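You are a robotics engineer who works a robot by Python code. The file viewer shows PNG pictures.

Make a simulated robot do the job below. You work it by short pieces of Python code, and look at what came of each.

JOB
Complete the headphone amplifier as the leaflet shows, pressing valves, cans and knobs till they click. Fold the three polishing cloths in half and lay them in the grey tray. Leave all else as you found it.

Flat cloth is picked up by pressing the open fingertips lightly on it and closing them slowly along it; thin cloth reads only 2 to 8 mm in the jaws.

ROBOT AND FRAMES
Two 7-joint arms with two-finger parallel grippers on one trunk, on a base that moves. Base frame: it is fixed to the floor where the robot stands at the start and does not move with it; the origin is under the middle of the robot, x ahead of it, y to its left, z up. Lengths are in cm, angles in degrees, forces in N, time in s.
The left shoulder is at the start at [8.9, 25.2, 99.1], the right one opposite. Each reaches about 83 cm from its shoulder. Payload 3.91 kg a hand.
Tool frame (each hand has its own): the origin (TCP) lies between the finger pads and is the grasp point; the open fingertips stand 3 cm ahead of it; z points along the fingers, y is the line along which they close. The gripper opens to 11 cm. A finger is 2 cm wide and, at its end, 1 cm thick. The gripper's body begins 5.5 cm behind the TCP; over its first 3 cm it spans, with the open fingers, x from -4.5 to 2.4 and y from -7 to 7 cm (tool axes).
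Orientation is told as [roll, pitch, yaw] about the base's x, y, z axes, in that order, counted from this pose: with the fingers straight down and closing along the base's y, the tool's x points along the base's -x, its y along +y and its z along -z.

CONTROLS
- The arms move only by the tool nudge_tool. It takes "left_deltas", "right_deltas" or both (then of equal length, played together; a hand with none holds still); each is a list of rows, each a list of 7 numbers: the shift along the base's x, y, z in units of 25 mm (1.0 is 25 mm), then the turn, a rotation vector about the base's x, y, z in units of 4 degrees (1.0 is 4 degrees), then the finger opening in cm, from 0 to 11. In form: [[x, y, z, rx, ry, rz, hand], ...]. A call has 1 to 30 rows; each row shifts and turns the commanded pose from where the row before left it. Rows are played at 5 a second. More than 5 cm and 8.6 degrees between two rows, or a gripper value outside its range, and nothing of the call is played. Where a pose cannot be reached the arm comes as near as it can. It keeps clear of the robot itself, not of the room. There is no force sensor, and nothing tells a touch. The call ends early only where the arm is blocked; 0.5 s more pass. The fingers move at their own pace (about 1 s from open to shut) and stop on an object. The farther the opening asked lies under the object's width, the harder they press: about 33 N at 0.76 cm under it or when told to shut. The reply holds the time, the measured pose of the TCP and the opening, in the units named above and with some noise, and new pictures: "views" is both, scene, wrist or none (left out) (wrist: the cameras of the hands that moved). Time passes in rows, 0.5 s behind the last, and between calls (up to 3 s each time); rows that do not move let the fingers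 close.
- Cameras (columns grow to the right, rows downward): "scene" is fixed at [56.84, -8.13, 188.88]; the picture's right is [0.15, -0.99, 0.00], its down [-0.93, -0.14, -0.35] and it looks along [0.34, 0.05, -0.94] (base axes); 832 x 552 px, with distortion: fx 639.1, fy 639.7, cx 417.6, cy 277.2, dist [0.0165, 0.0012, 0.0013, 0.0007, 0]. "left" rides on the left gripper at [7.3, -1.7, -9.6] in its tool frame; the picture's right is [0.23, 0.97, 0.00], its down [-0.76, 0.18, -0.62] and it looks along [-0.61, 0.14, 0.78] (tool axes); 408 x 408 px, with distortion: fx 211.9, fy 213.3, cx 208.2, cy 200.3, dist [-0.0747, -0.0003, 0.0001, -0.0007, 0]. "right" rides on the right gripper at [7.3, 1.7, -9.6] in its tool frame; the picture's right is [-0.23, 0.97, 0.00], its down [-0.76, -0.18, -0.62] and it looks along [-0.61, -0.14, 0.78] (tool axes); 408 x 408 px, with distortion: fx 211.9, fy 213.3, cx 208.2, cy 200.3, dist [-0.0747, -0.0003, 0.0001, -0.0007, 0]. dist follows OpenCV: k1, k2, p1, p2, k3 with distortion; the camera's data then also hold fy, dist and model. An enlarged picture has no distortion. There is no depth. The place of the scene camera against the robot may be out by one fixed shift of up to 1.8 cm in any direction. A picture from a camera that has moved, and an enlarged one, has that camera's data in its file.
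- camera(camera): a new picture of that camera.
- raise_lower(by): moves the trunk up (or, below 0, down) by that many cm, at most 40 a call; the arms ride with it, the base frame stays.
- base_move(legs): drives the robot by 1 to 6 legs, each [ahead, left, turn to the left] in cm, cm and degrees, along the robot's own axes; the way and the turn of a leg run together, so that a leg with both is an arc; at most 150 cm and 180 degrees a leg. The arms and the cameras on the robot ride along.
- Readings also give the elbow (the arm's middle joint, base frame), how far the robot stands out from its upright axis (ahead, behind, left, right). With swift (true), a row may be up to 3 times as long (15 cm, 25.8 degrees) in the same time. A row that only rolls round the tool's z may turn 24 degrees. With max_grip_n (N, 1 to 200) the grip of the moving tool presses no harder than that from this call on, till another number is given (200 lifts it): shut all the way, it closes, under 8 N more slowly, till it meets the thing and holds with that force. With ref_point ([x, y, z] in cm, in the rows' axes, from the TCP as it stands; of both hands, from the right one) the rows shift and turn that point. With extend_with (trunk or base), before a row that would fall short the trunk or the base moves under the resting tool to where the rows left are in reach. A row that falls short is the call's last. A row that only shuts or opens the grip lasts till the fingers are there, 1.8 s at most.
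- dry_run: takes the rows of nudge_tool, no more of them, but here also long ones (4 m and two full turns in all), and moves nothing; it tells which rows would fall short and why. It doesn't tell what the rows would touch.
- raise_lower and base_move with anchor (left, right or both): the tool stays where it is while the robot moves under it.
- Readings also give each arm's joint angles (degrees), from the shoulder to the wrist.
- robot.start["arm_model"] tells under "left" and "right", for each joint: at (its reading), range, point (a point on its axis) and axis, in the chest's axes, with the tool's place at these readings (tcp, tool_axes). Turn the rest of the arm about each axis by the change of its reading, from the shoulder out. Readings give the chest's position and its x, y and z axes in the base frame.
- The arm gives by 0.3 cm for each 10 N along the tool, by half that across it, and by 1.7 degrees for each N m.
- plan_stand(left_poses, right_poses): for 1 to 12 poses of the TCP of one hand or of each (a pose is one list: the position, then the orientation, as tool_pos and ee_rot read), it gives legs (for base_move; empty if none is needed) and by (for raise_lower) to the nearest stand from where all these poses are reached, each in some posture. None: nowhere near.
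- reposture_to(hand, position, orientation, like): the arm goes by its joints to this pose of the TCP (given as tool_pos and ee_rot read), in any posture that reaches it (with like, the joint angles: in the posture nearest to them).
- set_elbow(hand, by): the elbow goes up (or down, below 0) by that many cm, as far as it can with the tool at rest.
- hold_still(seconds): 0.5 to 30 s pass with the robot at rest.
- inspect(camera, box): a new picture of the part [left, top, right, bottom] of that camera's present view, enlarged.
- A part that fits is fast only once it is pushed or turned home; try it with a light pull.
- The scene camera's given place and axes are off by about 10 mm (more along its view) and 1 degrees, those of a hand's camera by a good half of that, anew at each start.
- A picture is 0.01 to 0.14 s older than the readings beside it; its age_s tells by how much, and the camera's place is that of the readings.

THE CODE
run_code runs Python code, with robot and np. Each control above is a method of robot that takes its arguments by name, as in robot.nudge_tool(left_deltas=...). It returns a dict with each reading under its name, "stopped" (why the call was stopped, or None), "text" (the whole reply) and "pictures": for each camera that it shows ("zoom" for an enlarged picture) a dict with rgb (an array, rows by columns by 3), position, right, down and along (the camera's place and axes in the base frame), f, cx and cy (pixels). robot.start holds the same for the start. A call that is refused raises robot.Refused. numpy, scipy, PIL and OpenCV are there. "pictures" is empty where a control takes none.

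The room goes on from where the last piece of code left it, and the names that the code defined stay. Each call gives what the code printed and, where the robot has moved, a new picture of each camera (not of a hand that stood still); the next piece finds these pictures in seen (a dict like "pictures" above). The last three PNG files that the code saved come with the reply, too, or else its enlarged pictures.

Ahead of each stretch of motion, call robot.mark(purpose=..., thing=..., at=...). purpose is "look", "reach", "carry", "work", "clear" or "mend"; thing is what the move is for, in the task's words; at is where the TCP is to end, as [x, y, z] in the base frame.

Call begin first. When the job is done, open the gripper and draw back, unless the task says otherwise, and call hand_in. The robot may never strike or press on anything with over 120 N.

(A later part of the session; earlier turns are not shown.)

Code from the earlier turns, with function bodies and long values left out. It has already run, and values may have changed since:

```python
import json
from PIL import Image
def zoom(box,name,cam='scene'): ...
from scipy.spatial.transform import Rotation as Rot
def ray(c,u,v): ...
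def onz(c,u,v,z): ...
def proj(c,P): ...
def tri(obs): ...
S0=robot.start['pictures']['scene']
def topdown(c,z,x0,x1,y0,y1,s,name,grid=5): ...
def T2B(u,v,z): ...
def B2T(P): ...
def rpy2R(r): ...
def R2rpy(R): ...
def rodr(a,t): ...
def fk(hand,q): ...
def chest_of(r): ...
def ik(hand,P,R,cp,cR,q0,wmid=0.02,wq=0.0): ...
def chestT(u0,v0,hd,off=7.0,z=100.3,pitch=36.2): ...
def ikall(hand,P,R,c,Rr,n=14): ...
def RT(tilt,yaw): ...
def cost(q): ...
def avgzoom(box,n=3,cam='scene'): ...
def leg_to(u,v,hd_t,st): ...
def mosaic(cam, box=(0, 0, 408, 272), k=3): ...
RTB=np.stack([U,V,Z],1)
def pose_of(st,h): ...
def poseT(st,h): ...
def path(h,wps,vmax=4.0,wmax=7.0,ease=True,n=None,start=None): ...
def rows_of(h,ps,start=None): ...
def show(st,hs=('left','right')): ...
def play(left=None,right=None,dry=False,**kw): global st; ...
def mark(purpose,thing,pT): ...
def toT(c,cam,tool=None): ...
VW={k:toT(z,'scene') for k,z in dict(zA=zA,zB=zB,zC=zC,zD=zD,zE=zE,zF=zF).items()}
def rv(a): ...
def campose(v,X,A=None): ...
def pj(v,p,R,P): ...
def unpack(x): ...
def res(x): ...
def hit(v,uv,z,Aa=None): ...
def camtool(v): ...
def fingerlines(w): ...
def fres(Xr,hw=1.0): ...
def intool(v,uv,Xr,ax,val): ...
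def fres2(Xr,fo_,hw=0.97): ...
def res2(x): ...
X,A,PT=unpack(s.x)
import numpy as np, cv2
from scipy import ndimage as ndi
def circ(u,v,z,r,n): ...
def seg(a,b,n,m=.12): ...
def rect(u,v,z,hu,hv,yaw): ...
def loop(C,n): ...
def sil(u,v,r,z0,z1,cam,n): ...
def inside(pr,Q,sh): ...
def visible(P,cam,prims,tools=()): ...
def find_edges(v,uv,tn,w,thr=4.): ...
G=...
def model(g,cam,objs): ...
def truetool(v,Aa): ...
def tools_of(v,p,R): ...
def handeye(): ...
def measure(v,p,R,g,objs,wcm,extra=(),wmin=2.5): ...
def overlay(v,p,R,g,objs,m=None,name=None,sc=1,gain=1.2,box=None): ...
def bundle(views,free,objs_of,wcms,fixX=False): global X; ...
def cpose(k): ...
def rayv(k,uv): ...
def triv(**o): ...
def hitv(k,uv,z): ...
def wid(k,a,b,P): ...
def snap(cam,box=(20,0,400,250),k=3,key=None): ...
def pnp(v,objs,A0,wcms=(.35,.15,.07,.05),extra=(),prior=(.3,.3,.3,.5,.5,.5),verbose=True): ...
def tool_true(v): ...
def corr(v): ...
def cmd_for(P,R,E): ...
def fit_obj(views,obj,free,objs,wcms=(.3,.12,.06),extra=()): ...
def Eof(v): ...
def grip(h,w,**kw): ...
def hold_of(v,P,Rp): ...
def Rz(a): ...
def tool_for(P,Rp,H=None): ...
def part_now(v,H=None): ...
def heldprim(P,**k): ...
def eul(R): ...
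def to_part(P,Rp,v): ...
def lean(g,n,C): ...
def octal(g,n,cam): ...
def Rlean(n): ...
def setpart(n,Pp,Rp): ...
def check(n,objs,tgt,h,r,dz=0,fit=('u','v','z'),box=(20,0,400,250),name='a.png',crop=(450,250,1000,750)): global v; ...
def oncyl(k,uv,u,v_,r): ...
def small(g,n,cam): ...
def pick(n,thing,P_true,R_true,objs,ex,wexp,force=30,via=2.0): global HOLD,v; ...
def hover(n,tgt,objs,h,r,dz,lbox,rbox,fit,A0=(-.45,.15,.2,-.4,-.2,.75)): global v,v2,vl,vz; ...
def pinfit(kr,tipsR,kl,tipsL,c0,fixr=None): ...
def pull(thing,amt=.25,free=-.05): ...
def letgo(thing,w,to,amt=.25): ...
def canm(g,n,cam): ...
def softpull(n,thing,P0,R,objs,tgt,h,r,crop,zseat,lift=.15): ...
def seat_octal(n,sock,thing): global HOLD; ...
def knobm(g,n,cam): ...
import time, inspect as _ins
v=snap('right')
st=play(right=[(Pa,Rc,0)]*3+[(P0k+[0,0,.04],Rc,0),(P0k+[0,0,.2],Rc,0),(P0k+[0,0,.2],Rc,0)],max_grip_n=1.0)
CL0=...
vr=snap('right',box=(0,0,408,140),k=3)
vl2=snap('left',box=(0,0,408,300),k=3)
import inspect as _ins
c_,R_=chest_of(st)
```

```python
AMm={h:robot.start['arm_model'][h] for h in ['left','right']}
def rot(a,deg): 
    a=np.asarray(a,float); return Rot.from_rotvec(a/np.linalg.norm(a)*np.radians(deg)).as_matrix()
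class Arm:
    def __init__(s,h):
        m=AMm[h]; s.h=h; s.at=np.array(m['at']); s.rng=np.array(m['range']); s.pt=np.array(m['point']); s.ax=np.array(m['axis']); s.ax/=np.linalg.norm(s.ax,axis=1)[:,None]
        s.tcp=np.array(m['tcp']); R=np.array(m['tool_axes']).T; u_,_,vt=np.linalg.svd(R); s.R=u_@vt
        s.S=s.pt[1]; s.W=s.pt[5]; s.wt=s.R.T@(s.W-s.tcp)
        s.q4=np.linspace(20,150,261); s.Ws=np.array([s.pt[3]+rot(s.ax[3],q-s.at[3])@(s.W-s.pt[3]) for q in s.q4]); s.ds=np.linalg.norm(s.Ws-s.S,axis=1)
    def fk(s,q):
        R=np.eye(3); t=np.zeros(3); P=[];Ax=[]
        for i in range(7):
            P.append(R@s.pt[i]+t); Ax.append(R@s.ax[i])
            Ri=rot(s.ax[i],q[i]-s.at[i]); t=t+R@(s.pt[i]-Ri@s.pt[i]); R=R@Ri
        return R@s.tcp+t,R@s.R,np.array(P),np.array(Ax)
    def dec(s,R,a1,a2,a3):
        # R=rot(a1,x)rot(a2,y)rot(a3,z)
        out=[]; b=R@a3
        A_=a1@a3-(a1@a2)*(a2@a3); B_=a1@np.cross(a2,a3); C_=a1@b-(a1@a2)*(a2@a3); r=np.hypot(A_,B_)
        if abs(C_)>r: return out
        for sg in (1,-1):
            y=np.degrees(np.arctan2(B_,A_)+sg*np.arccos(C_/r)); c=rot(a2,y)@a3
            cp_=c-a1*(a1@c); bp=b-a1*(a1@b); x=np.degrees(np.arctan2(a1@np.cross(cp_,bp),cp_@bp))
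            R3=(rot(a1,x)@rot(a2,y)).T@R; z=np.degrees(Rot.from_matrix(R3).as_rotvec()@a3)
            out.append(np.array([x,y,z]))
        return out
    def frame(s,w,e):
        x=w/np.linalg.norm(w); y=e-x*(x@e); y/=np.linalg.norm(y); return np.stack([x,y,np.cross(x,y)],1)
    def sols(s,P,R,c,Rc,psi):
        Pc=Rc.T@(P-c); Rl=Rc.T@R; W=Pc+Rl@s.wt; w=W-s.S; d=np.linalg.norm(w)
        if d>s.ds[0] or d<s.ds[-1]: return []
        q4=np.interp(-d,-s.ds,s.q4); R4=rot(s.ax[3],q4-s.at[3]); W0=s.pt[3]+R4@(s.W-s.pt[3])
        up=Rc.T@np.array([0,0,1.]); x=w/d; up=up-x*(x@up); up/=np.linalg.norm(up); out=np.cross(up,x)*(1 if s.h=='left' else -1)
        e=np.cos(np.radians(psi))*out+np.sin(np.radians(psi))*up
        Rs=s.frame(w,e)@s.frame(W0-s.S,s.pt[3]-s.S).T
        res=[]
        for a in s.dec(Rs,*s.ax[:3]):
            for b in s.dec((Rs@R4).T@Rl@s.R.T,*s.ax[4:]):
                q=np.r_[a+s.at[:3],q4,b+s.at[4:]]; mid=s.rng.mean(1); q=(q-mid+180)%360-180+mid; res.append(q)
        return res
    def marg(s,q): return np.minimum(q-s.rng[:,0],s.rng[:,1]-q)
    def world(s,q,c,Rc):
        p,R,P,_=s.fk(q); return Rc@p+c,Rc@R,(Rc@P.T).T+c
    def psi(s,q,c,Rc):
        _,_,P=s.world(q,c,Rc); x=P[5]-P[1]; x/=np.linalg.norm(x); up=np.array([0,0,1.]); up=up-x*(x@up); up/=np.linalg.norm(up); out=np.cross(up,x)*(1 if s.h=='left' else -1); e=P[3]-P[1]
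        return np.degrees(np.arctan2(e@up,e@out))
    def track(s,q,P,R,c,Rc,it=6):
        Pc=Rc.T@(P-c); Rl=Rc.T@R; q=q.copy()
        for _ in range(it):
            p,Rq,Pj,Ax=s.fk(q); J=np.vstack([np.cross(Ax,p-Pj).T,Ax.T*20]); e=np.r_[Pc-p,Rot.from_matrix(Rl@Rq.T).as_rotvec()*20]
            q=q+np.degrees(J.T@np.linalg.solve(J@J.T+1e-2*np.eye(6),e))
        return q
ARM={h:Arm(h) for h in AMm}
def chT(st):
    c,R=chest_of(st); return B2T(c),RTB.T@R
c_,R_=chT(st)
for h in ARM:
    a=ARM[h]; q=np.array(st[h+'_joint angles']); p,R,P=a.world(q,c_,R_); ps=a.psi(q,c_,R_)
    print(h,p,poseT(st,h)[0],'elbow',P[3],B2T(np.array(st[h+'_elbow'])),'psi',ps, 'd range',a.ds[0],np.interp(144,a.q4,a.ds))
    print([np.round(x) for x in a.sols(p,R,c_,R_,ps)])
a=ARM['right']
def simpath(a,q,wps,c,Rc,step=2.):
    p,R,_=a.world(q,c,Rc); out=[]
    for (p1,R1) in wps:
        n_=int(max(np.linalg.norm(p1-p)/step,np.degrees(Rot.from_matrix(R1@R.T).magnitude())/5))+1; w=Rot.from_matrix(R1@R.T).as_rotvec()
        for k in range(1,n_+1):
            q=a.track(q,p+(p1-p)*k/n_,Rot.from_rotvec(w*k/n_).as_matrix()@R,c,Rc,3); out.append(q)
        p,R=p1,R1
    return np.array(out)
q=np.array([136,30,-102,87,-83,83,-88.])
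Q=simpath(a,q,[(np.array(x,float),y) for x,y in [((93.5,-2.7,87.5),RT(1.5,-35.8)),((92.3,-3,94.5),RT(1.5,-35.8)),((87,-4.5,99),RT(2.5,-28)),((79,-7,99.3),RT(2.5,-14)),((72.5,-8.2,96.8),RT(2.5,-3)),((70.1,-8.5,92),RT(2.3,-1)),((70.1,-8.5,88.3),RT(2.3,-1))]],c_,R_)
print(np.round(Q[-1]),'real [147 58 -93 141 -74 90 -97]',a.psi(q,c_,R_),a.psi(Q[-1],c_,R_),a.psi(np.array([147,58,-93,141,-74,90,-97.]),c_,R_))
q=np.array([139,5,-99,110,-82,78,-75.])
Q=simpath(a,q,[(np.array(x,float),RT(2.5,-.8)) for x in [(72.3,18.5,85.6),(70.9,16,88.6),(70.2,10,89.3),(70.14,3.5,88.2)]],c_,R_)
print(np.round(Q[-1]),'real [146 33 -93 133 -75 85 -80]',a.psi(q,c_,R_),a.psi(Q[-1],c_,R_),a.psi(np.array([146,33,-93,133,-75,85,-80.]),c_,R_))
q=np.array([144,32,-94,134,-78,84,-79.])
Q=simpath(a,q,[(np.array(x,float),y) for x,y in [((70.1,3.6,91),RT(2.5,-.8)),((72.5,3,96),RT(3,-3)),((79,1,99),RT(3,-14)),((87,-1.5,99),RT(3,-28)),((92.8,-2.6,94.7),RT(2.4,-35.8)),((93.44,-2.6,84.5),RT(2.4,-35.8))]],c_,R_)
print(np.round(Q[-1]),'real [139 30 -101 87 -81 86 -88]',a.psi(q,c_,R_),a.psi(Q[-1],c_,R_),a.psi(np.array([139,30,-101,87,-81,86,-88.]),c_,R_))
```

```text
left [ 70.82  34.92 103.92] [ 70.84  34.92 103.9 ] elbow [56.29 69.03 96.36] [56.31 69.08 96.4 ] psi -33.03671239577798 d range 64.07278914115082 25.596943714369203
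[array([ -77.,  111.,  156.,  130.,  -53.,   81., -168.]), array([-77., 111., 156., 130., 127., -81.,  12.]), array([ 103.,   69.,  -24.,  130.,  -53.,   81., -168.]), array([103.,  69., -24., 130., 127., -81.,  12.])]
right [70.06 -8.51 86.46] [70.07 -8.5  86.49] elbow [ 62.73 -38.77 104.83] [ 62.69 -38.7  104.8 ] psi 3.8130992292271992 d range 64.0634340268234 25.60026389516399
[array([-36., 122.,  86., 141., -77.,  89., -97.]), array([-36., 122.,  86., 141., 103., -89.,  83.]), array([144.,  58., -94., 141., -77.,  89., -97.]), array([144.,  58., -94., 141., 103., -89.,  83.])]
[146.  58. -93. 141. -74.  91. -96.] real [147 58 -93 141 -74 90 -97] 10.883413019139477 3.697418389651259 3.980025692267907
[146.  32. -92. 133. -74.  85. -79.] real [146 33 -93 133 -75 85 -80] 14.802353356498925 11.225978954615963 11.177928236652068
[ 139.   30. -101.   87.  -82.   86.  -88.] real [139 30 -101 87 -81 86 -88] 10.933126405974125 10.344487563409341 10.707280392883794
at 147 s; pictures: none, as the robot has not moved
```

```python
vs_=snap('scene',box=(280,60,520,280),k=5)
print(vs_['key'],vs_['rgb'].shape)
Image.fromarray(vs_['rgb']).save('a.png')
vl3=snap('left',box=(270,90,408,260),k=5)
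print(vl3['key'],vl3['rgb'].shape)
Image.fromarray(np.clip(vl3['rgb']*1.2,0,255).astype(np.uint8)).save('b.png')
print({k:np.round(A[k],2) for k in A if k in ('S0','zE','zF','l12','l130',vs_['key'],vl3['key'])})
print(X if not isinstance(X,dict) else {k:np.round(X[k],2) for k in X})
```

```text
Traceback (most recent call last):
  File "code98", line 2, in <module>
    vs_=snap('scene',box=(280,60,520,280),k=5)
  File "code29", line 4, in snap
    v=toT(mosaic(cam,box,k),cam,poseT(st,cam)); v['w']=st[cam+'_gripper_width']
                                ~~~~~^^^^^^^^
  File "code17", line 6, in poseT
    p,R=pose_of(st,h); return RTB.T@p,RTB.T@R
        ~~~~~~~^^^^^^
  File "code17", line 4, in pose_of
    def pose_of(st,h): return np.array(st[h+'_tool_pos'],float),rpy2R(st[h+'_ee_rot'])
                                       ~~^^^^^^^^^^^^^^^
KeyError: 'scene_tool_pos'
at 147 s; pictures: 1413_zoom.png, 1414_zoom.png, 1415_zoom.png
```

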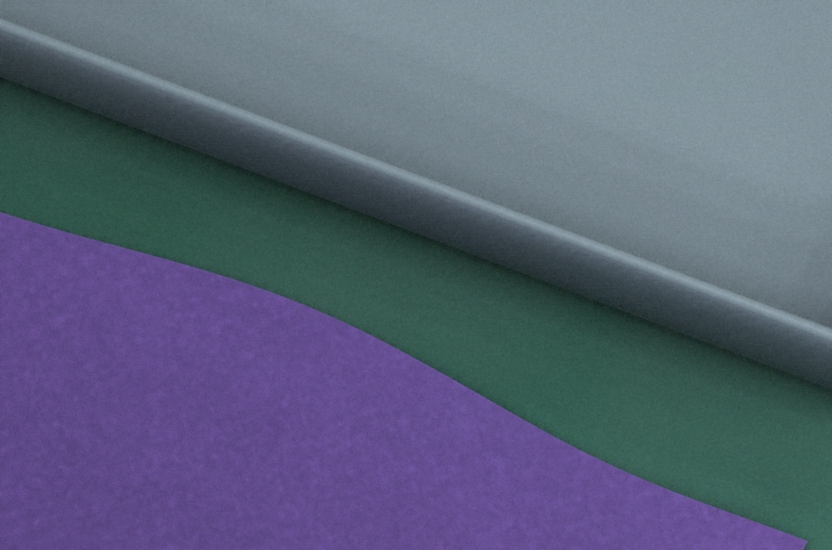

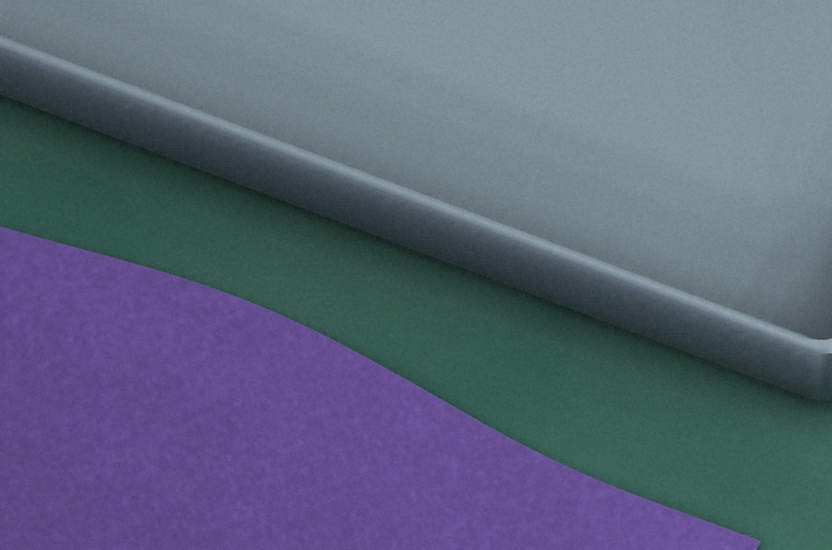

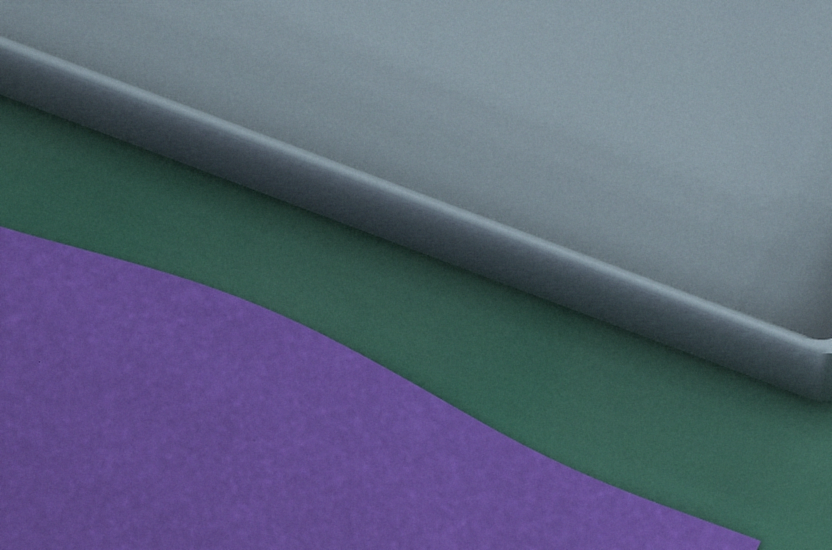

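```python
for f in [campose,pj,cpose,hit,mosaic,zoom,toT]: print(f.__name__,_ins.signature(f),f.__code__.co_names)
print(X if not isinstance(X,dict) else {k:np.round(X[k],2) for k in X})
def sview(box):
    r=robot.inspect(camera='scene',box=list(box)); return toT(r['pictures']['zoom'],'scene')
def vpose(v):
    k=v.get('key')
    if k in A: return cpose(k)
    return campose(v,np.zeros(6),None)
vs_=sview((270,60,530,280))
print(vpose(vs_), cpose('zF'))
def rectify(v,u0,u1,v0,v1,z,sc=20,gain=1.0,grid=5,pose=None):
    p,R=pose if pose is not None else vpose(v)
    H=int((u1-u0)*sc); W=int((v1-v0)*sc)
    uu,vv=np.meshgrid(u1-(np.arange(H)+.5)/sc,v1-(np.arange(W)+.5)/sc,indexing='ij')
    P=np.stack([uu.ravel(),vv.ravel(),np.full(uu.size,z)],1)
    q=pj(v,p,R,P); q=np.asarray(q)
    im=cv2.remap(v['rgb'],q[:,0].reshape(H,W).astype(np.float32),q[:,1].reshape(H,W).astype(np.float32),cv2.INTER_CUBIC)
    im=np.clip(im.astype(float)*gain,0,255).astype(np.uint8).copy()
    if grid:
        for a in np.arange(np.ceil(u0/grid)*grid,u1,grid):
            y=int((u1-a)*sc); im[y:y+1,::4]=(255,255,0); cv2.putText(im,'%g'%a,(2,y-2),0,.45,(255,255,0),1)
        for b in np.arange(np.ceil(v0/grid)*grid,v1,grid):
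            x=int((v1-b)*sc); im[::4,x:x+1]=(255,255,0); cv2.putText(im,'%g'%b,(x+2,12),0,.45,(255,255,0),1)
    return im
Image.fromarray(rectify(vs_,90,132,14,52,81.3,sc=24,gain=1.2)).save('a.png')
vl3=snap('left',box=(270,90,408,260),k=5)
print(vl3['key'],vl3['rgb'].shape)
Image.fromarray(np.clip(vl3['rgb']*1.2,0,255).astype(np.uint8)).save('b.png')
Image.fromarray(vs_['rgb']).save('c.png')
```

```text
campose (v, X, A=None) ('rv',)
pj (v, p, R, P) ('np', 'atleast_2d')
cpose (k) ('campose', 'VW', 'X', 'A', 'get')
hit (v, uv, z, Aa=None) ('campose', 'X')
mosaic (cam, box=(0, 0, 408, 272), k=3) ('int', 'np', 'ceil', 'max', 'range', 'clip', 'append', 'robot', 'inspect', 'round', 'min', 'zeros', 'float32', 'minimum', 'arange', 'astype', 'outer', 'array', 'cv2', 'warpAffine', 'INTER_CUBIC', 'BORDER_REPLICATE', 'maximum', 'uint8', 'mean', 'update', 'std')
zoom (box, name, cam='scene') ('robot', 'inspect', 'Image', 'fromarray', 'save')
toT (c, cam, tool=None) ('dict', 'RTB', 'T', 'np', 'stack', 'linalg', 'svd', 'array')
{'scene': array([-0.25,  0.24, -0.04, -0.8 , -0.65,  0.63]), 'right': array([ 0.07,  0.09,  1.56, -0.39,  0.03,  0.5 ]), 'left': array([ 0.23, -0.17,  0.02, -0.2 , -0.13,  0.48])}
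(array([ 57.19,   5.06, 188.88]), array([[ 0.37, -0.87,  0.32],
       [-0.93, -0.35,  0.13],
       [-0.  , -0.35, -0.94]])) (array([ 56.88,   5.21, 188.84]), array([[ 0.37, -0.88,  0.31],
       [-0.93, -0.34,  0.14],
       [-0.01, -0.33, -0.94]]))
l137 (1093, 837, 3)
at 147 s; pictures: a.png, b.png, c.png
```

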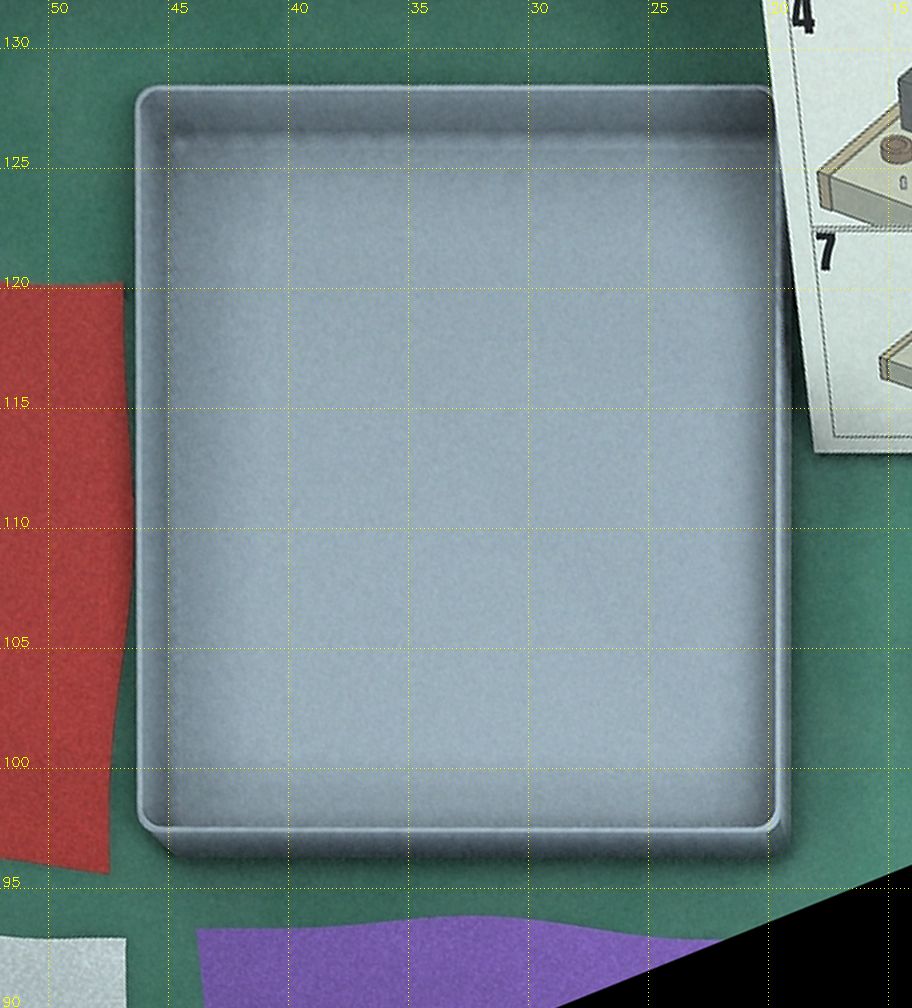

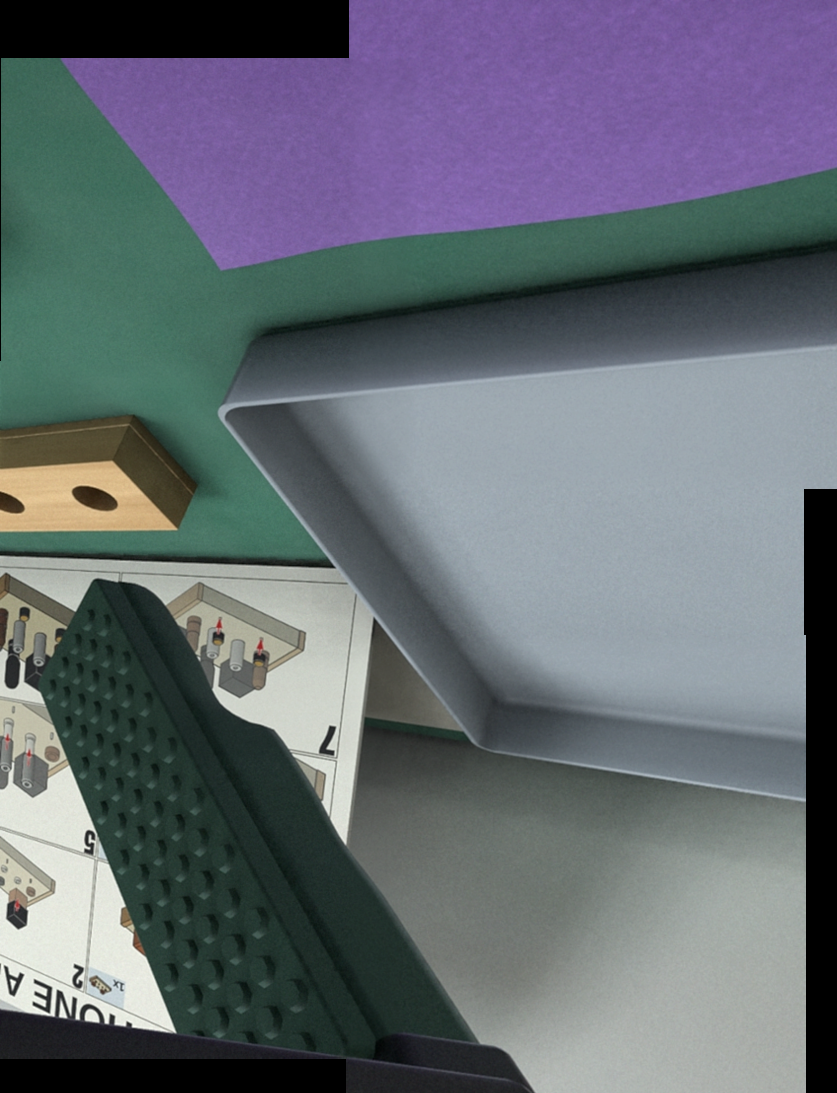

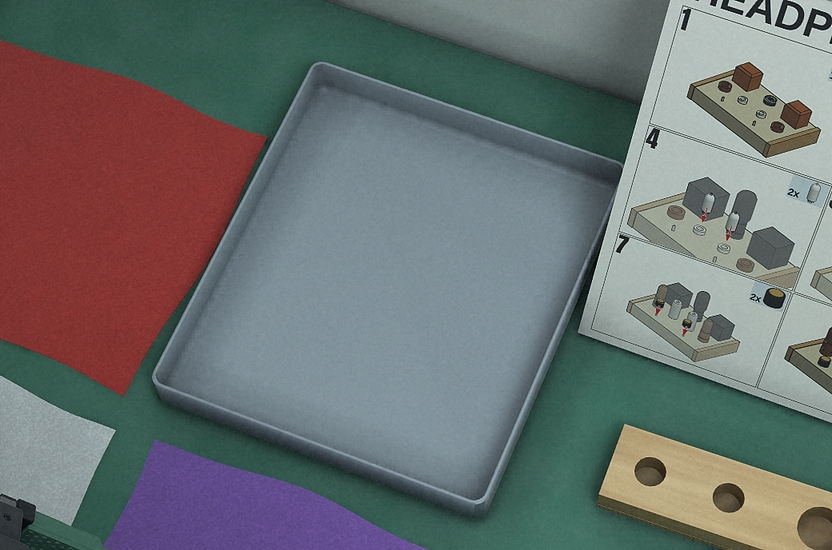

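```python
def vpose(v):
    k=v.get('key')
    if k in VW and VW[k] is v: return cpose(k)
    return campose(v,X[v['cam']],None)
print(vpose(vs_)[0],cpose('zF')[0])
im=rectify(VW['zE'],62,124,16,78,78.45,sc=16,gain=1.1)
Image.fromarray(im).save('a.png')
def outline(v,z,col,u0,u1,v0,v1,sc=20):
    im=rectify(v,u0,u1,v0,v1,z,sc=sc,grid=0); im=cv2.GaussianBlur(im,(0,0),1.5).astype(int); r,g,b=im[...,0],im[...,1],im[...,2]
    m={'red':(r>g+25),'purple':(b>g+25)&(r>g-2),'white':(r>g-25)&(r>105)&(abs(b-g)<25)}[col]
    nL,lab,stt,_=cv2.connectedComponentsWithStats(m.astype(np.uint8)); k=1+np.argmax(stt[1:,4]); m=ndi.binary_fill_holes(lab==k)
    return m,(u1,v1,sc)
OUT={}
for col,bx in {'red':(92,123,46.5,77),'white':(64,94,46.8,76),'purple':(64,94,18,48)}.items():
    m,(u1,v1,sc)=outline(VW['zE'],78.45,col,*bx); OUT[col]=(m,u1,v1,sc)
    ys,xs=np.nonzero(m); print(col,'area',m.sum()/sc/sc,'centre',u1-ys.mean()/sc,v1-xs.mean()/sc)
    vc=v1-xs.mean()/sc; uc=u1-ys.mean()/sc
    for dv in (-11,-9.6,-5,0,5,9.6,11):
        yy=np.nonzero(m[:,int((v1-vc-dv)*sc)])[0]; print('  v %.1f: u %.2f..%.2f mid %.2f'%(vc+dv,u1-yy.max()/sc,u1-yy.min()/sc,u1-(yy.max()+yy.min())/2/sc))
    for du in (-11,-6,0,6,11):
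        xx=np.nonzero(m[int((u1-uc-du)*sc)])[0]; print('  u %.1f: v %.2f..%.2f'%(uc+du,v1-xx.max()/sc,v1-xx.min()/sc))
Image.fromarray(rectify(vs_,90,132,14,52,81.6,sc=24,gain=1.2)).save('b.png')
A[vl3['key']]=A['l130'].copy(); A[vl2['key']]=A['l130'].copy()
VW['sT']=vs_; vs_['key']='sT'
print('tray rim near right',triv(**{'sT':(483,503),vl3['key']:(222,410)}))
print('tray rim far right',triv(**{'sT':(622,162),vl3['key']:(481,747)}))
print('leaflet top left',triv(**{'S0':(506,42),vl2['key']:(1190,1010)}))
print('leaflet top right',triv(**{'S0':(766,124),vl2['key']:(885,915)}))
print('leaflet bottom left',hitv('sT',(579,333),78.4))
```

```text
[ 56.88   5.21 188.84] [ 56.88   5.21 188.84]
red area 605.17 centre 107.63152626534692 60.81998178197862
  v 49.8: u 94.55..119.25 mid 106.90
  v 51.2: u 94.75..119.30 mid 107.03
  v 55.8: u 95.35..119.80 mid 107.58
  v 60.8: u 95.40..120.40 mid 107.90
  v 65.8: u 95.75..120.10 mid 107.92
  v 70.4: u 95.65..119.95 mid 107.80
  v 71.8: u 95.45..119.95 mid 107.70
  u 96.6: v 49.25..73.75
  u 101.6: v 48.90..73.40
  u 107.6: v 48.10..73.15
  u 113.6: v 48.25..72.60
  u 118.6: v 48.35..72.80
white area 606.9649999999999 centre 79.99308629822148 61.12839928990963
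  v 50.1: u 66.90..91.70 mid 79.30
  v 51.5: u 67.15..91.70 mid 79.42
  v 56.1: u 67.75..92.15 mid 79.95
  v 61.1: u 67.75..92.75 mid 80.25
  v 66.1: u 68.05..92.50 mid 80.28
  v 70.7: u 68.00..92.35 mid 80.17
  v 72.1: u 67.80..92.35 mid 80.08
  u 69.0: v 49.55..74.05
  u 74.0: v 49.20..73.75
  u 80.0: v 48.40..73.50
  u 86.0: v 48.55..72.95
  u 91.0: v 48.65..73.15
purple area 602.8275 centre 79.72164715445132 33.4233439499691
  v 22.4: u 66.70..91.35 mid 79.03
  v 23.8: u 66.90..91.35 mid 79.12
  v 28.4: u 67.45..91.85 mid 79.65
  v 33.4: u 67.50..92.45 mid 79.97
  v 38.4: u 67.80..92.15 mid 79.97
  v 43.0: u 67.75..92.00 mid 79.88
  v 44.4: u 67.55..92.05 mid 79.80
  u 68.7: v 21.90..46.25
  u 73.7: v 21.50..46.00
  u 79.7: v 20.80..45.75
  u 85.7: v 20.90..45.20
  u 90.7: v 21.00..45.40
tray rim near right (array([95.17, 20.24, 81.57]), array([0.1, 0.1]))
tray rim far right (array([125.06,  20.23,  81.81]), array([0.17, 0.17]))
leaflet top left (array([128.75,  18.19, 100.61]), array([1.41, 1.41]))
leaflet top right (array([126.45, -22.93, 104.31]), array([0.01, 0.01]))
leaflet bottom left [111.87  18.83  78.4 ]
at 147 s; pictures: a.png, b.png
```

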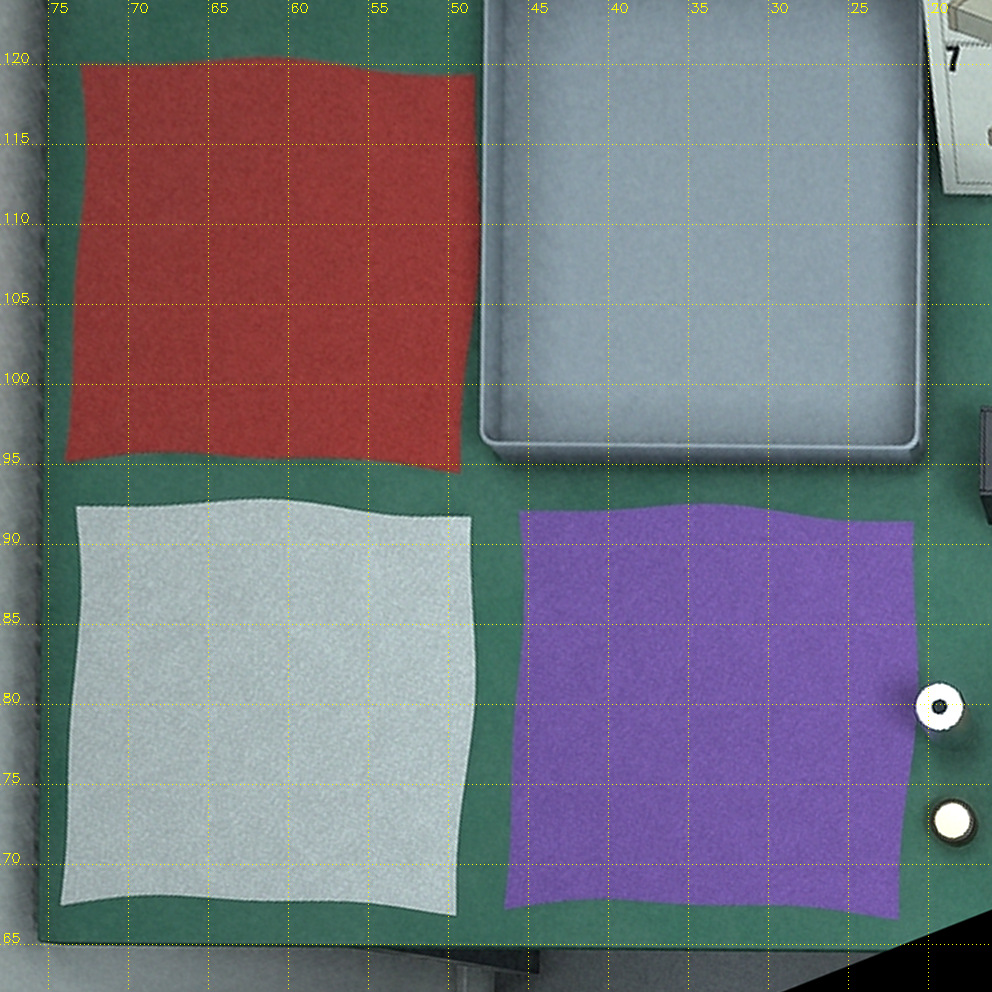

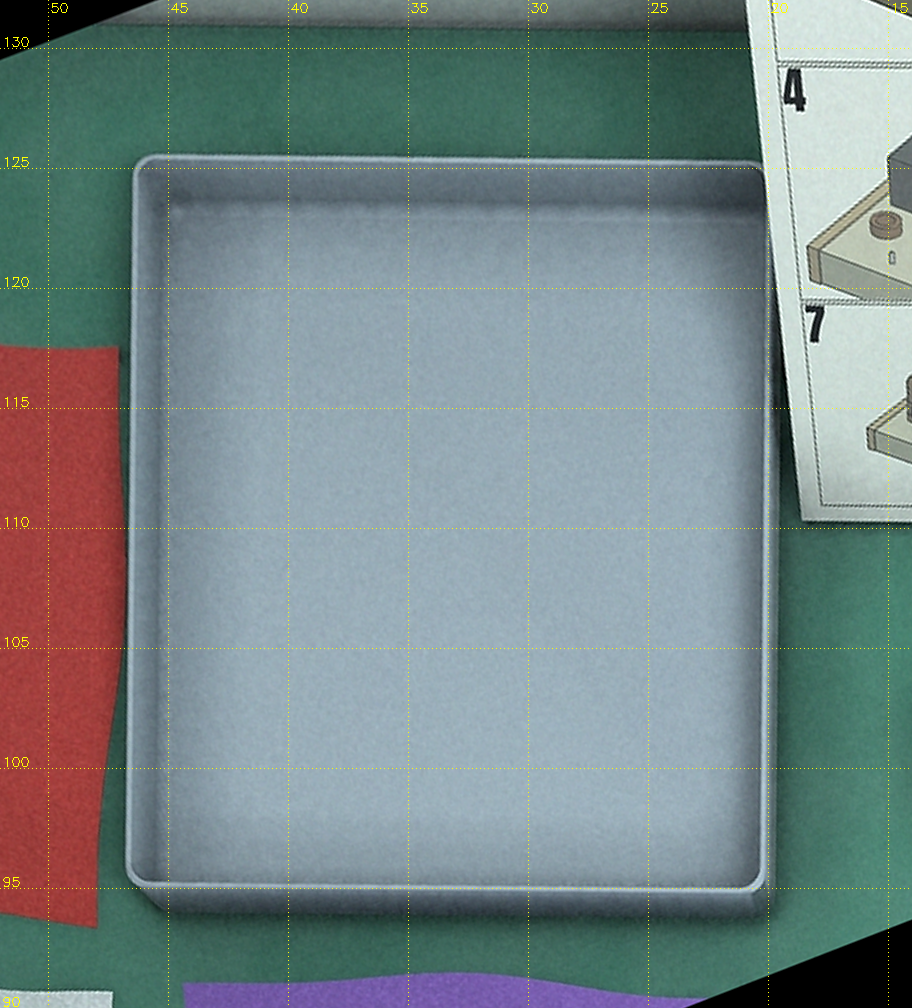

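```python
def Rh(h,lean,tilt=0,yaw=0):
    return rot([0,0,1],yaw)@rot([0,1,0],-tilt)@rot([1,0,0],lean)@RT(0,90 if h=='left' else -90)
def tcp(F,R): return np.asarray(F,float)-3*R[:,2]
def chst(u0,v0,hd): return chestT(u0,v0,hd,off=7.3,z=100.25,pitch=36.2)
def segpts(P,n=8):
    t=np.linspace(0,1,n)[:,None]; return np.vstack([P[1]+(P[3]-P[1])*t,P[3]+(P[5]-P[3])*t])
def room(P):
    S=segpts(P); wall=78.5-S[:,1].max()
    over=(S[:,0]>58); tab=(S[over,2].min()-78.3) if over.any() else 99
    dv=np.stack([np.maximum(0,np.abs(S[:,0]-79)-6),np.maximum(0,np.abs(S[:,1]+2.5)-12.5),np.maximum(0,S[:,2]-93.6)],1); amp=np.linalg.norm(dv,axis=1).min()
    return wall,tab,amp
def feas(h,F,R,c,Rc,psis=range(-40,101,10),wallm=10.0):
    a=ARM[h]; ok=[]
    for ps in psis:
        for q in a.sols(tcp(F,R),R,c,Rc,ps):
            if q[5]<0 or q[0]<60: continue
            m=a.marg(q)
            if m.min()<3 or q[3]<28: continue
            P=a.world(q,c,Rc)[2]; w,t,am=room(P)
            if 78.5-P[3][1]>=wallm and t>11 and am>8.5: ok.append(ps)
    return ok
KP={'white':{'left':[((80.15,70.7,78.4),10,0)],'right':[((79.4,51.3,78.4),15,0)]},
    'red':{'left':[((107.8,70.4,78.4),10,0)],'right':[((107,51,78.4),17,0)]},
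    'purple':{'left':[((79.9,43,78.4),0,0)],'right':[((79.1,23.6,78.4),8,0)]},
    'tray':{'left':[((123,43,89.5),0,35),((100,43,80.3),0,30)],'right':[((123,23.6,89.5),8,35),((100,23.6,80.3),8,30)]}}
t0=time.time(); RES={}
for hd in (0,10,20,30):
    print('hd',hd)
    for u0 in (50,46,42,38,34,30):
        line=''
        for v0 in (36,32,28,24,20,16,12):
            c,Rc=chst(u0,v0,hd); s=''
            for k in KP:
                good=True
                for h in ('left','right'):
                    for F,le,ti in KP[k][h]:
                        if good and not feas(h,F,Rh(h,le,ti),c,Rc,psis=(0,20,40,60,80)): good=False
                s+=k[0].upper() if good else '.'
            line+=' %s'%s
        print(u0,line)
print(time.time()-t0)
```

```text
hd 0
50  .... ...T ...T .... .... .... ...T
46  ...T ..PT ...T .... .... .... ....
42  ...T ..PT ...T .... .... .... ....
38  .... ..P. ..P. .... .... ..P. ..P.
34  ..P. ..P. ..P. .... .... ..P. ..P.
30  ..P. ..P. ..P. ..P. ..P. ..P. ..P.
hd 10
50  .... ...T ...T ...T ...T ...T ...T
46  .... ...T ...T ...T ...T ...T ..PT
42  .... .... ..P. ..P. .... ..P. ..P.
38  ..P. ..P. ..P. ..P. ..P. ..P. ..P.
34  ..P. ..P. ..P. ..P. ..P. ..P. ..P.
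30  ..P. ..P. ..P. ..P. ..P. ..P. ..P.
hd 20
50  .... .... .... .... .... .... ....
46  .... .R.. .... .... .... ..P. ..P.
42  .... .... .... .... ..P. ..P. ..P.
38  .... .... ..P. ..P. ..P. ..P. ..P.
34  .... ..P. ..P. ..P. ..P. W.P. ..P.
30  .... ..P. ..P. ..P. ..P. W.P. ..P.
hd 30
50  .R.. .... .... .... .... .... ....
46  .... .... .... .... .... .... W.P.
42  .... .... .... .... .... ..P. W.P.
38  .... .... .... .... ..P. W.P. W.P.
34  .... .... .... ..P. ..P. W.P. W.P.
30  .... .... .... ..P. W.P. W.P. W.P.
3.479872703552246
at 147 s; pictures: none, as the robot has not moved
```

```python
def anyfeas(h,F,leans,ti,c,Rc):
    for le in leans:
        ok=feas(h,F,Rh(h,le,ti),c,Rc,psis=(10,25,40,55,70,85))
        if ok: return le
    return None
LL={'white':((10,15,20),(15,20,25,30)),'red':((10,15,20),(15,20,25,30)),'purple':((0,-5,10),(8,15)),'tray':((0,10),(8,15))}
t0=time.time()
for hd in (-5,0,5,10,15,20,25):
    print('hd',hd,' v0: 40   37   34   31   28   25   22   19   16   13')
    for u0 in (56,53,50,47,44,41,38,35,32):
        line=''
        for v0 in (40,37,34,31,28,25,22,19,16,13):
            c,Rc=chst(u0,v0,hd); s=''
            for k in KP:
                good=True
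                for i,h in enumerate(('left','right')):
                    for F,le,ti in KP[k][h]:
                        if good and anyfeas(h,F,LL[k][i],ti,c,Rc) is None: good=False
                s+=k[0].upper() if good else '.'
            line+=' %s'%s
        print('   ',u0,'  ',line)
print(time.time()-t0)
```

```text
hd -5  v0: 40   37   34   31   28   25   22   19   16   13
    56     ...T ...T ...T ...T .... .... .... .... .... ....
    53     ...T ...T ...T ...T ...T .... .... .... .... ....
    50     ...T ...T ...T ...T ...T ...T ...T ...T ...T ...T
    47     ...T ..PT ..PT ..PT ...T ...T ...T ...T .... ....
    44     ..PT ..PT ..PT ..PT ..PT ...T .... .... .... ....
    41     ..P. ..P. ..P. ..P. ..P. ..P. ..P. ..P. ..P. ..P.
    38     ..P. ..P. ..P. ..P. ..P. ..P. ..P. ..P. ..P. ..P.
    35     ..P. ..P. ..P. ..P. ..P. ..P. ..P. ..P. ..P. ..P.
    32     ..P. ..P. ..P. ..P. ..P. ..P. ..P. ..P. ..P. ..P.
hd 0  v0: 40   37   34   31   28   25   22   19   16   13
    56     .... .... .... ...T ...T .... .... .... .... ....
    53     ...T ...T ...T ...T ...T ...T ...T ...T ...T ...T
    50     ...T ...T ...T ...T ...T ...T ...T ...T ...T ...T
    47     ...T ...T ...T ..PT ..PT ...T ...T ...T ...T ...T
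    44     ...T ..PT ..PT ..PT ..PT ..PT ..PT ..PT .... ....
    41     ..P. ..P. ..PT ..PT ..PT ..P. ..P. ..P. ..P. ..P.
    38     ..P. ..P. ..P. ..P. ..P. ..P. ..P. ..P. ..P. ..P.
    35     ..P. ..P. ..P. ..P. ..P. ..P. ..P. ..P. ..P. ..P.
    32     ..P. ..P. ..P. ..P. ..P. ..P. ..P. ..P. ..P. ..P.
hd 5  v0: 40   37   34   31   28   25   22   19   16   13
    56     .... .... .... .... .... .... .... .... .... ....
    53     .... .... ...T ...T ...T ...T ...T ...T ...T ...T
    50     ...T ...T ...T ...T ...T ...T ...T ...T ...T ...T
    47     ...T ...T ...T ...T ...T ..PT ..PT ...T ...T ...T
    44     .... ...T ...T ..PT ..PT ..PT ..PT ..PT ..PT ..PT
    41     ..P. ..P. ..P. ..P. ..P. ..P. ..PT ..P. ..P. ..P.
    38     ..P. ..P. ..P. ..P. ..P. ..P. ..P. ..P. ..P. ..P.
    35     ..P. ..P. ..P. ..P. ..P. ..P. ..P. ..P. ..P. ..P.
    32     ..P. ..P. ..P. ..P. ..P. ..P. ..P. ..P. ..P. ..P.
hd 10  v0: 40   37   34   31   28   25   22   19   16   13
    56     .... .... .... .... .... .... .... .... .... ....
    53     .... .... .... .... .... ...T .... .... .... ....
    50     .... .... ...T ...T ...T ...T ...T ...T ...T ...T
    47     .... ...T ...T ...T ...T .R.T ..PT ..PT ..PT ..PT
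    44     .... .... .... .... .R.. ..PT ..PT ..PT ..PT ..PT
    41     .... .R.. .R.. .RP. ..P. ..P. ..P. ..P. ..P. ..P.
    38     .... ..P. ..P. ..P. ..P. ..P. ..P. ..P. ..P. ..P.
    35     .... ..P. ..P. ..P. ..P. ..P. ..P. ..P. ..P. ..P.
    32     ..P. ..P. ..P. ..P. ..P. ..P. ..P. ..P. ..P. ..P.
hd 15  v0: 40   37   34   31   28   25   22   19   16   13
    56     .... .... .... .... .... .... .... .... .... ....
    53     .... .... .... .... .... .... .... .... .... ....
    50     .... .... .... .... .... .... ...T ..PT ..PT ..PT
    47     .... .... .... .... .R.T .R.T ...T ..PT ..PT ..PT
    44     .... .R.. .R.. .R.. .R.. .R.. ..P. ..P. ..P. ..P.
    41     .... .... .... .... ..P. ..P. ..P. ..P. ..P. ..P.
    38     .... .... .... ..P. ..P. ..P. ..P. ..P. ..P. ..P.
    35     .... .... ..P. ..P. ..P. ..P. ..P. ..P. ..P. ..P.
    32     .... .... ..P. ..P. ..P. ..P. ..P. ..P. ..P. W.P.
hd 20  v0: 40   37   34   31   28   25   22   19   16   13
    56     .... .... .... .... .... .... .... .... .... ....
    53     .... .... .... .... .... .... .... .... .... ....
    50     .... .... .... .... .... .... .... .... .... ....
    47     .... .... .R.. .R.. .R.. .R.. .R.. .... ..P. ..P.
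    44     .... .... .... .... .... .... .... ..P. ..P. ..P.
    41     .... .... .... .... .... .... ..P. ..P. ..P. ..P.
    38     .... .... .... .... ..P. ..P. ..P. ..P. ..P. ..P.
    35     .... .... .... .... ..P. ..P. ..P. ..P. W.P. W.P.
    32     .... .... .... .... ..P. ..P. ..P. ..P. W.P. W.P.
hd 25  v0: 40   37   34   31   28   25   22   19   16   13
    56     .... .... .... .... .... .... .... .... .... ....
    53     .... .... .... .... .... .... .... .... .... ....
    50     .... .... .R.. .... .... .... .... .... .... ....
    47     .R.. .R.. .R.. .... .... .... .... .... ..P. ..P.
    44     .... .... .... .... .... .... .... .... ..P. ..P.
    41     .... .... .... .... .... .... .... ..P. ..P. W.P.
    38     .... .... .... .... .... .... ..P. ..P. W.P. W.P.
    35     .... .... .... .... .... ..P. ..P. ..P. W.P. W.P.
    32     .... .... .... .... .... ..P. ..P. W.P. W.P. W.P.
34.16748929023743
at 147 s; pictures: none, as the robot has not moved
```

```python
def best(h,F,R,c,Rc,verbose=False):
    a=ARM[h]; out=[]
    for ps in range(-10,80,5):
        for q in a.sols(tcp(F,R),R,c,Rc,ps):
            if q[5]<0 or q[0]<60 or a.marg(q).min()<2: continue
            P=a.world(q,c,Rc)[2]; out.append((ps,q,P,room(P)))
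    return out
def rep(name,h,F,le,ti,base):
    c,Rc=chst(*base); o=best(h,F,Rh(h,le,ti),c,Rc)
    if not o: print(name,h,'none'); return
    ps,q,P,r=o[-1]
    print(name,h,'psi %d..%d'%(o[0][0],ps),'q',np.round(q).astype(int),'elbow',np.round(P[3],1),'room',np.round(r,1),'| psi-10: elbow v %.1f'%o[max(0,len(o)-3)][2][3][1])
B0=(34.5,13.4,0.4)
rep('purple','left',(79.9,43,78.4),2,0,B0); rep('purple','right',(79.1,23.6,78.4),10,0,B0)
for base in [(45,30,14),(46,28,15),(45,27,16)]:
    print(base)
    rep('red','left',(107.8,70.4,78.4),15,0,base); rep('red','right',(107,51,78.4),22,0,base)
    for nm_,u_,z_,ti in (('far',122.5,89.5,42),('near',100,80.3,30)):
        rep(nm_,'left',(u_,43,z_),5,ti,base); rep(nm_,'right',(u_,23.6,z_),11,ti,base)
for base in [(35,14,22),(36,12,25),(38,12,28)]:
    print(base)
    rep('white','left',(80.15,70.7,78.4),15,0,base); rep('white','right',(79.4,51.3,78.4),22,0,base)
```

```text
purple left psi -10..25 q [ 165   54 -136  121  -78   70  -34] elbow [ 61.1  64.3 110.9] room [14.2 22.1 32.9] | psi-10: elbow v 65.9
purple right psi -10..60 q [ 166  -11 -131   96  -36   40  -22] elbow [ 69.5  -3.2 118.3] room [58.7 21.8 11.2] | psi-10: elbow v -5.5
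(45, 30, 14)
red left psi -10..50 q [ 145    9 -140   49  -58   74  -76] elbow [ 78.   67.5 107.4] room [11.  21.3 53. ] | psi-10: elbow v 68.8
red right psi -10..60 q [ 150   -7 -144   58  -16   47  -47] elbow [ 88.4  20.9 110.1] room [35.7 20.5 10.1] | psi-10: elbow v 19.4
far left psi -10..60 q [ 149  -18 -141   37  -60   46  -50] elbow [ 79.2  52.2 108.8] room [21.9 25.  39.5] | psi-10: elbow v 53.2
far right psi -10..45 q [ 166   29 -144   88  -91   34  -19] elbow [ 87.   -0.3 116.6] room [59.1 20.8 11.8] | psi-10: elbow v -2.4
near left psi -10..60 q [ 168   -3 -136  104  -89   41    0] elbow [ 74.   59.1 119.3] room [19.4 21.  31.9] | psi-10: elbow v 62.2
near right psi -10..35 q [ 168   41 -139  132 -115   51   18] elbow [ 85.3  -6.7 115. ] room [59.1 20.7 10.2] | psi-10: elbow v -9.0
(46, 28, 15)
red left psi -10..50 q [ 145   10 -141   50  -58   74  -77] elbow [ 78.1  66.7 107.6] room [11.8 21.3 51.2] | psi-10: elbow v 68.0
red right psi -10..60 q [ 150   -8 -143   58  -17   47  -45] elbow [ 89.2  20.2 110.2] room [35.7 20.5  9.5] | psi-10: elbow v 18.8
far left psi -10..65 q [ 152  -16 -144   44  -56   42  -49] elbow [ 79.2  51.5 110.8] room [23.9 25.8 39.5] | psi-10: elbow v 52.9
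far right psi -10..45 q [ 167   28 -143   91  -94   35  -13] elbow [ 88.3  -1.4 117. ] room [59.1 20.8 11.3] | psi-10: elbow v -3.5
near left psi -10..55 q [ 166    1 -133  107  -94   44    0] elbow [ 74.6  60.2 118.7] room [18.3 21.  31.9] | psi-10: elbow v 63.3
near right psi -10..35 q [ 167   39 -136  133 -116   53   22] elbow [ 87.5  -6.9 115.1] room [59.1 20.7 10.3] | psi-10: elbow v -9.1
(45, 27, 16)
red left psi -10..55 q [ 143    5 -145   40  -52   75  -84] elbow [ 77.6  64.  106.1] room [13.8 21.3 50.4] | psi-10: elbow v 65.1
red right psi -10..60 q [ 148   -9 -144   54  -16   49  -45] elbow [ 88.6  20.3 109.2] room [35.7 20.5  9.5] | psi-10: elbow v 19.0
far left psi -10..60 q [ 148  -18 -141   35  -57   45  -54] elbow [ 78.6  50.5 108.4] room [24.8 24.7 38.9] | psi-10: elbow v 51.5
far right psi -10..45 q [ 166   28 -143   89  -93   35  -15] elbow [ 88.1  -1.4 116.7] room [59.1 20.8 11.5] | psi-10: elbow v -3.5
near left psi -10..60 q [ 167   -2 -137  104  -90   39   -3] elbow [ 72.8  58.  119.3] room [20.5 21.  31.9] | psi-10: elbow v 61.2
near right psi -10..35 q [ 166   38 -136  131 -115   53   22] elbow [ 87.3  -6.9 115. ] room [59.1 20.7 10.3] | psi-10: elbow v -9.1
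(35, 14, 22)
white left psi -10..40 q [ 156   34 -140   82  -74   67  -76] elbow [ 51.6  66.2 111.4] room [12.3 21.3 50.1] | psi-10: elbow v 67.8
white right psi -10..65 q [ 158  -21 -138   70  -23   36  -16] elbow [ 72.7  16.7 113.3] room [35.4 20.5 16.3] | psi-10: elbow v 15.5
(36, 12, 25)
white left psi -10..45 q [ 156   29 -144   78  -69   65  -81] elbow [ 51.9  63.4 111.9] room [13.5 21.3 49.1] | psi-10: elbow v 65.1
white right psi -10..65 q [ 158  -20 -139   70  -25   35  -13] elbow [ 73.8  16.4 113.3] room [35.4 20.5 15.4] | psi-10: elbow v 15.3
(38, 12, 28)
white left psi -10..45 q [ 156   27 -143   79  -69   64  -81] elbow [ 52.   63.5 112.1] room [13.5 21.3 48.5] | psi-10: elbow v 65.2
white right psi -10..70 q [ 163  -19 -142   77  -20   30  -12] elbow [ 74.7  17.5 115.5] room [35.4 20.5 14.6] | psi-10: elbow v 16.4
at 147 s; pictures: none, as the robot has not moved
```

```python
A[vr['key']]=A[v['key']].copy()
for uv in [(560,125),(830,125),(1100,20),(1350,20),(1590,20),(100,5),(500,5)]:
    print(uv,[np.round(hitv(vr['key'],uv,z)[:2],1).tolist() for z in (0,20,35,55)])
print('feet right cam',hitv(vr['key'],(718,312),1),hitv(vr['key'],(658,328),1),hitv(vr['key'],(1580,75),1),'mat corner',hitv(vr['key'],(676,158),0))
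for uv in [(232,380),(207,360),(522,503),(560,520)]: print('scene feet',uv,hit(VW['S0'],uv,1))
def hitplane(k,uv,ax,val):
    a=hitv(k,uv,0); p=cpose(k)[0]; d=a-p; return p+d*(val-p[ax])/d[ax]
for uv in [(117,118),(265,398),(140,0),(235,230),(265,345),(300,520),(75,220),(305,560),(300,420)]:
    print(uv,[np.round(hitplane(vl2['key'],uv,1,vv),1).tolist() for vv in (13.4,3)])
print(cpose(vl2['key'])[0])
vl4=snap('left',box=(0,0,150,408),k=3)
Image.fromarray(np.clip(vl4['rgb']*1.2,0,255).astype(np.uint8)).save('a.png')
```

```text
(560, 125) [[48.8, -29.6], [51.8, -24.8], [54.1, -21.2], [57.1, -16.4]]
(830, 125) [[55.1, -2.5], [56.8, -3.4], [58.1, -4.1], [59.8, -5.0]]
(1100, 20) [[54.2, 24.5], [56.1, 17.9], [57.5, 13.0], [59.4, 6.3]]
(1350, 20) [[59.7, 48.3], [60.4, 36.7], [61.0, 28.0], [61.7, 16.3]]
(1590, 20) [[65.0, 71.3], [64.6, 54.8], [64.3, 42.5], [64.0, 26.0]]
(100, 5) [[31.8, -67.9], [38.4, -55.0], [43.4, -45.4], [50.0, -32.5]]
(500, 5) [[40.3, -31.3], [45.1, -26.1], [48.7, -22.3], [53.6, -17.1]]
feet right cam [ 67.18 -18.75   1.  ] [ 66.99 -26.23   1.  ] [68.88 71.45  1.  ] mat corner [ 53.79 -18.88   0.  ]
scene feet (232, 380) [67.76 71.54  1.  ]
scene feet (207, 360) [70.4  81.29  1.  ]
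scene feet (522, 503) [ 66.6  -19.09   1.  ]
scene feet (560, 520) [ 66.25 -30.14   1.  ]
(117, 118) [[49.8, 13.4, 93.8], [44.8, 3.0, 90.0]]
(265, 398) [[56.2, 13.4, 98.8], [53.3, 3.0, 96.6]]
(140, 0) [[48.6, 13.4, 90.2], [43.3, 3.0, 85.2]]
(235, 230) [[53.2, 13.4, 94.4], [49.3, 3.0, 90.8]]
(265, 345) [[55.4, 13.4, 97.2], [52.2, 3.0, 94.4]]
(300, 520) [[58.8, 13.4, 102.0], [56.8, 3.0, 100.8]]
(75, 220) [[50.4, 13.4, 97.3], [45.6, 3.0, 94.7]]
(305, 560) [[59.6, 13.4, 103.2], [57.8, 3.0, 102.4]]
(300, 420) [[57.3, 13.4, 98.8], [54.7, 3.0, 96.5]]
[ 64.97  45.05 105.52]
at 147 s; pictures: a.png
```

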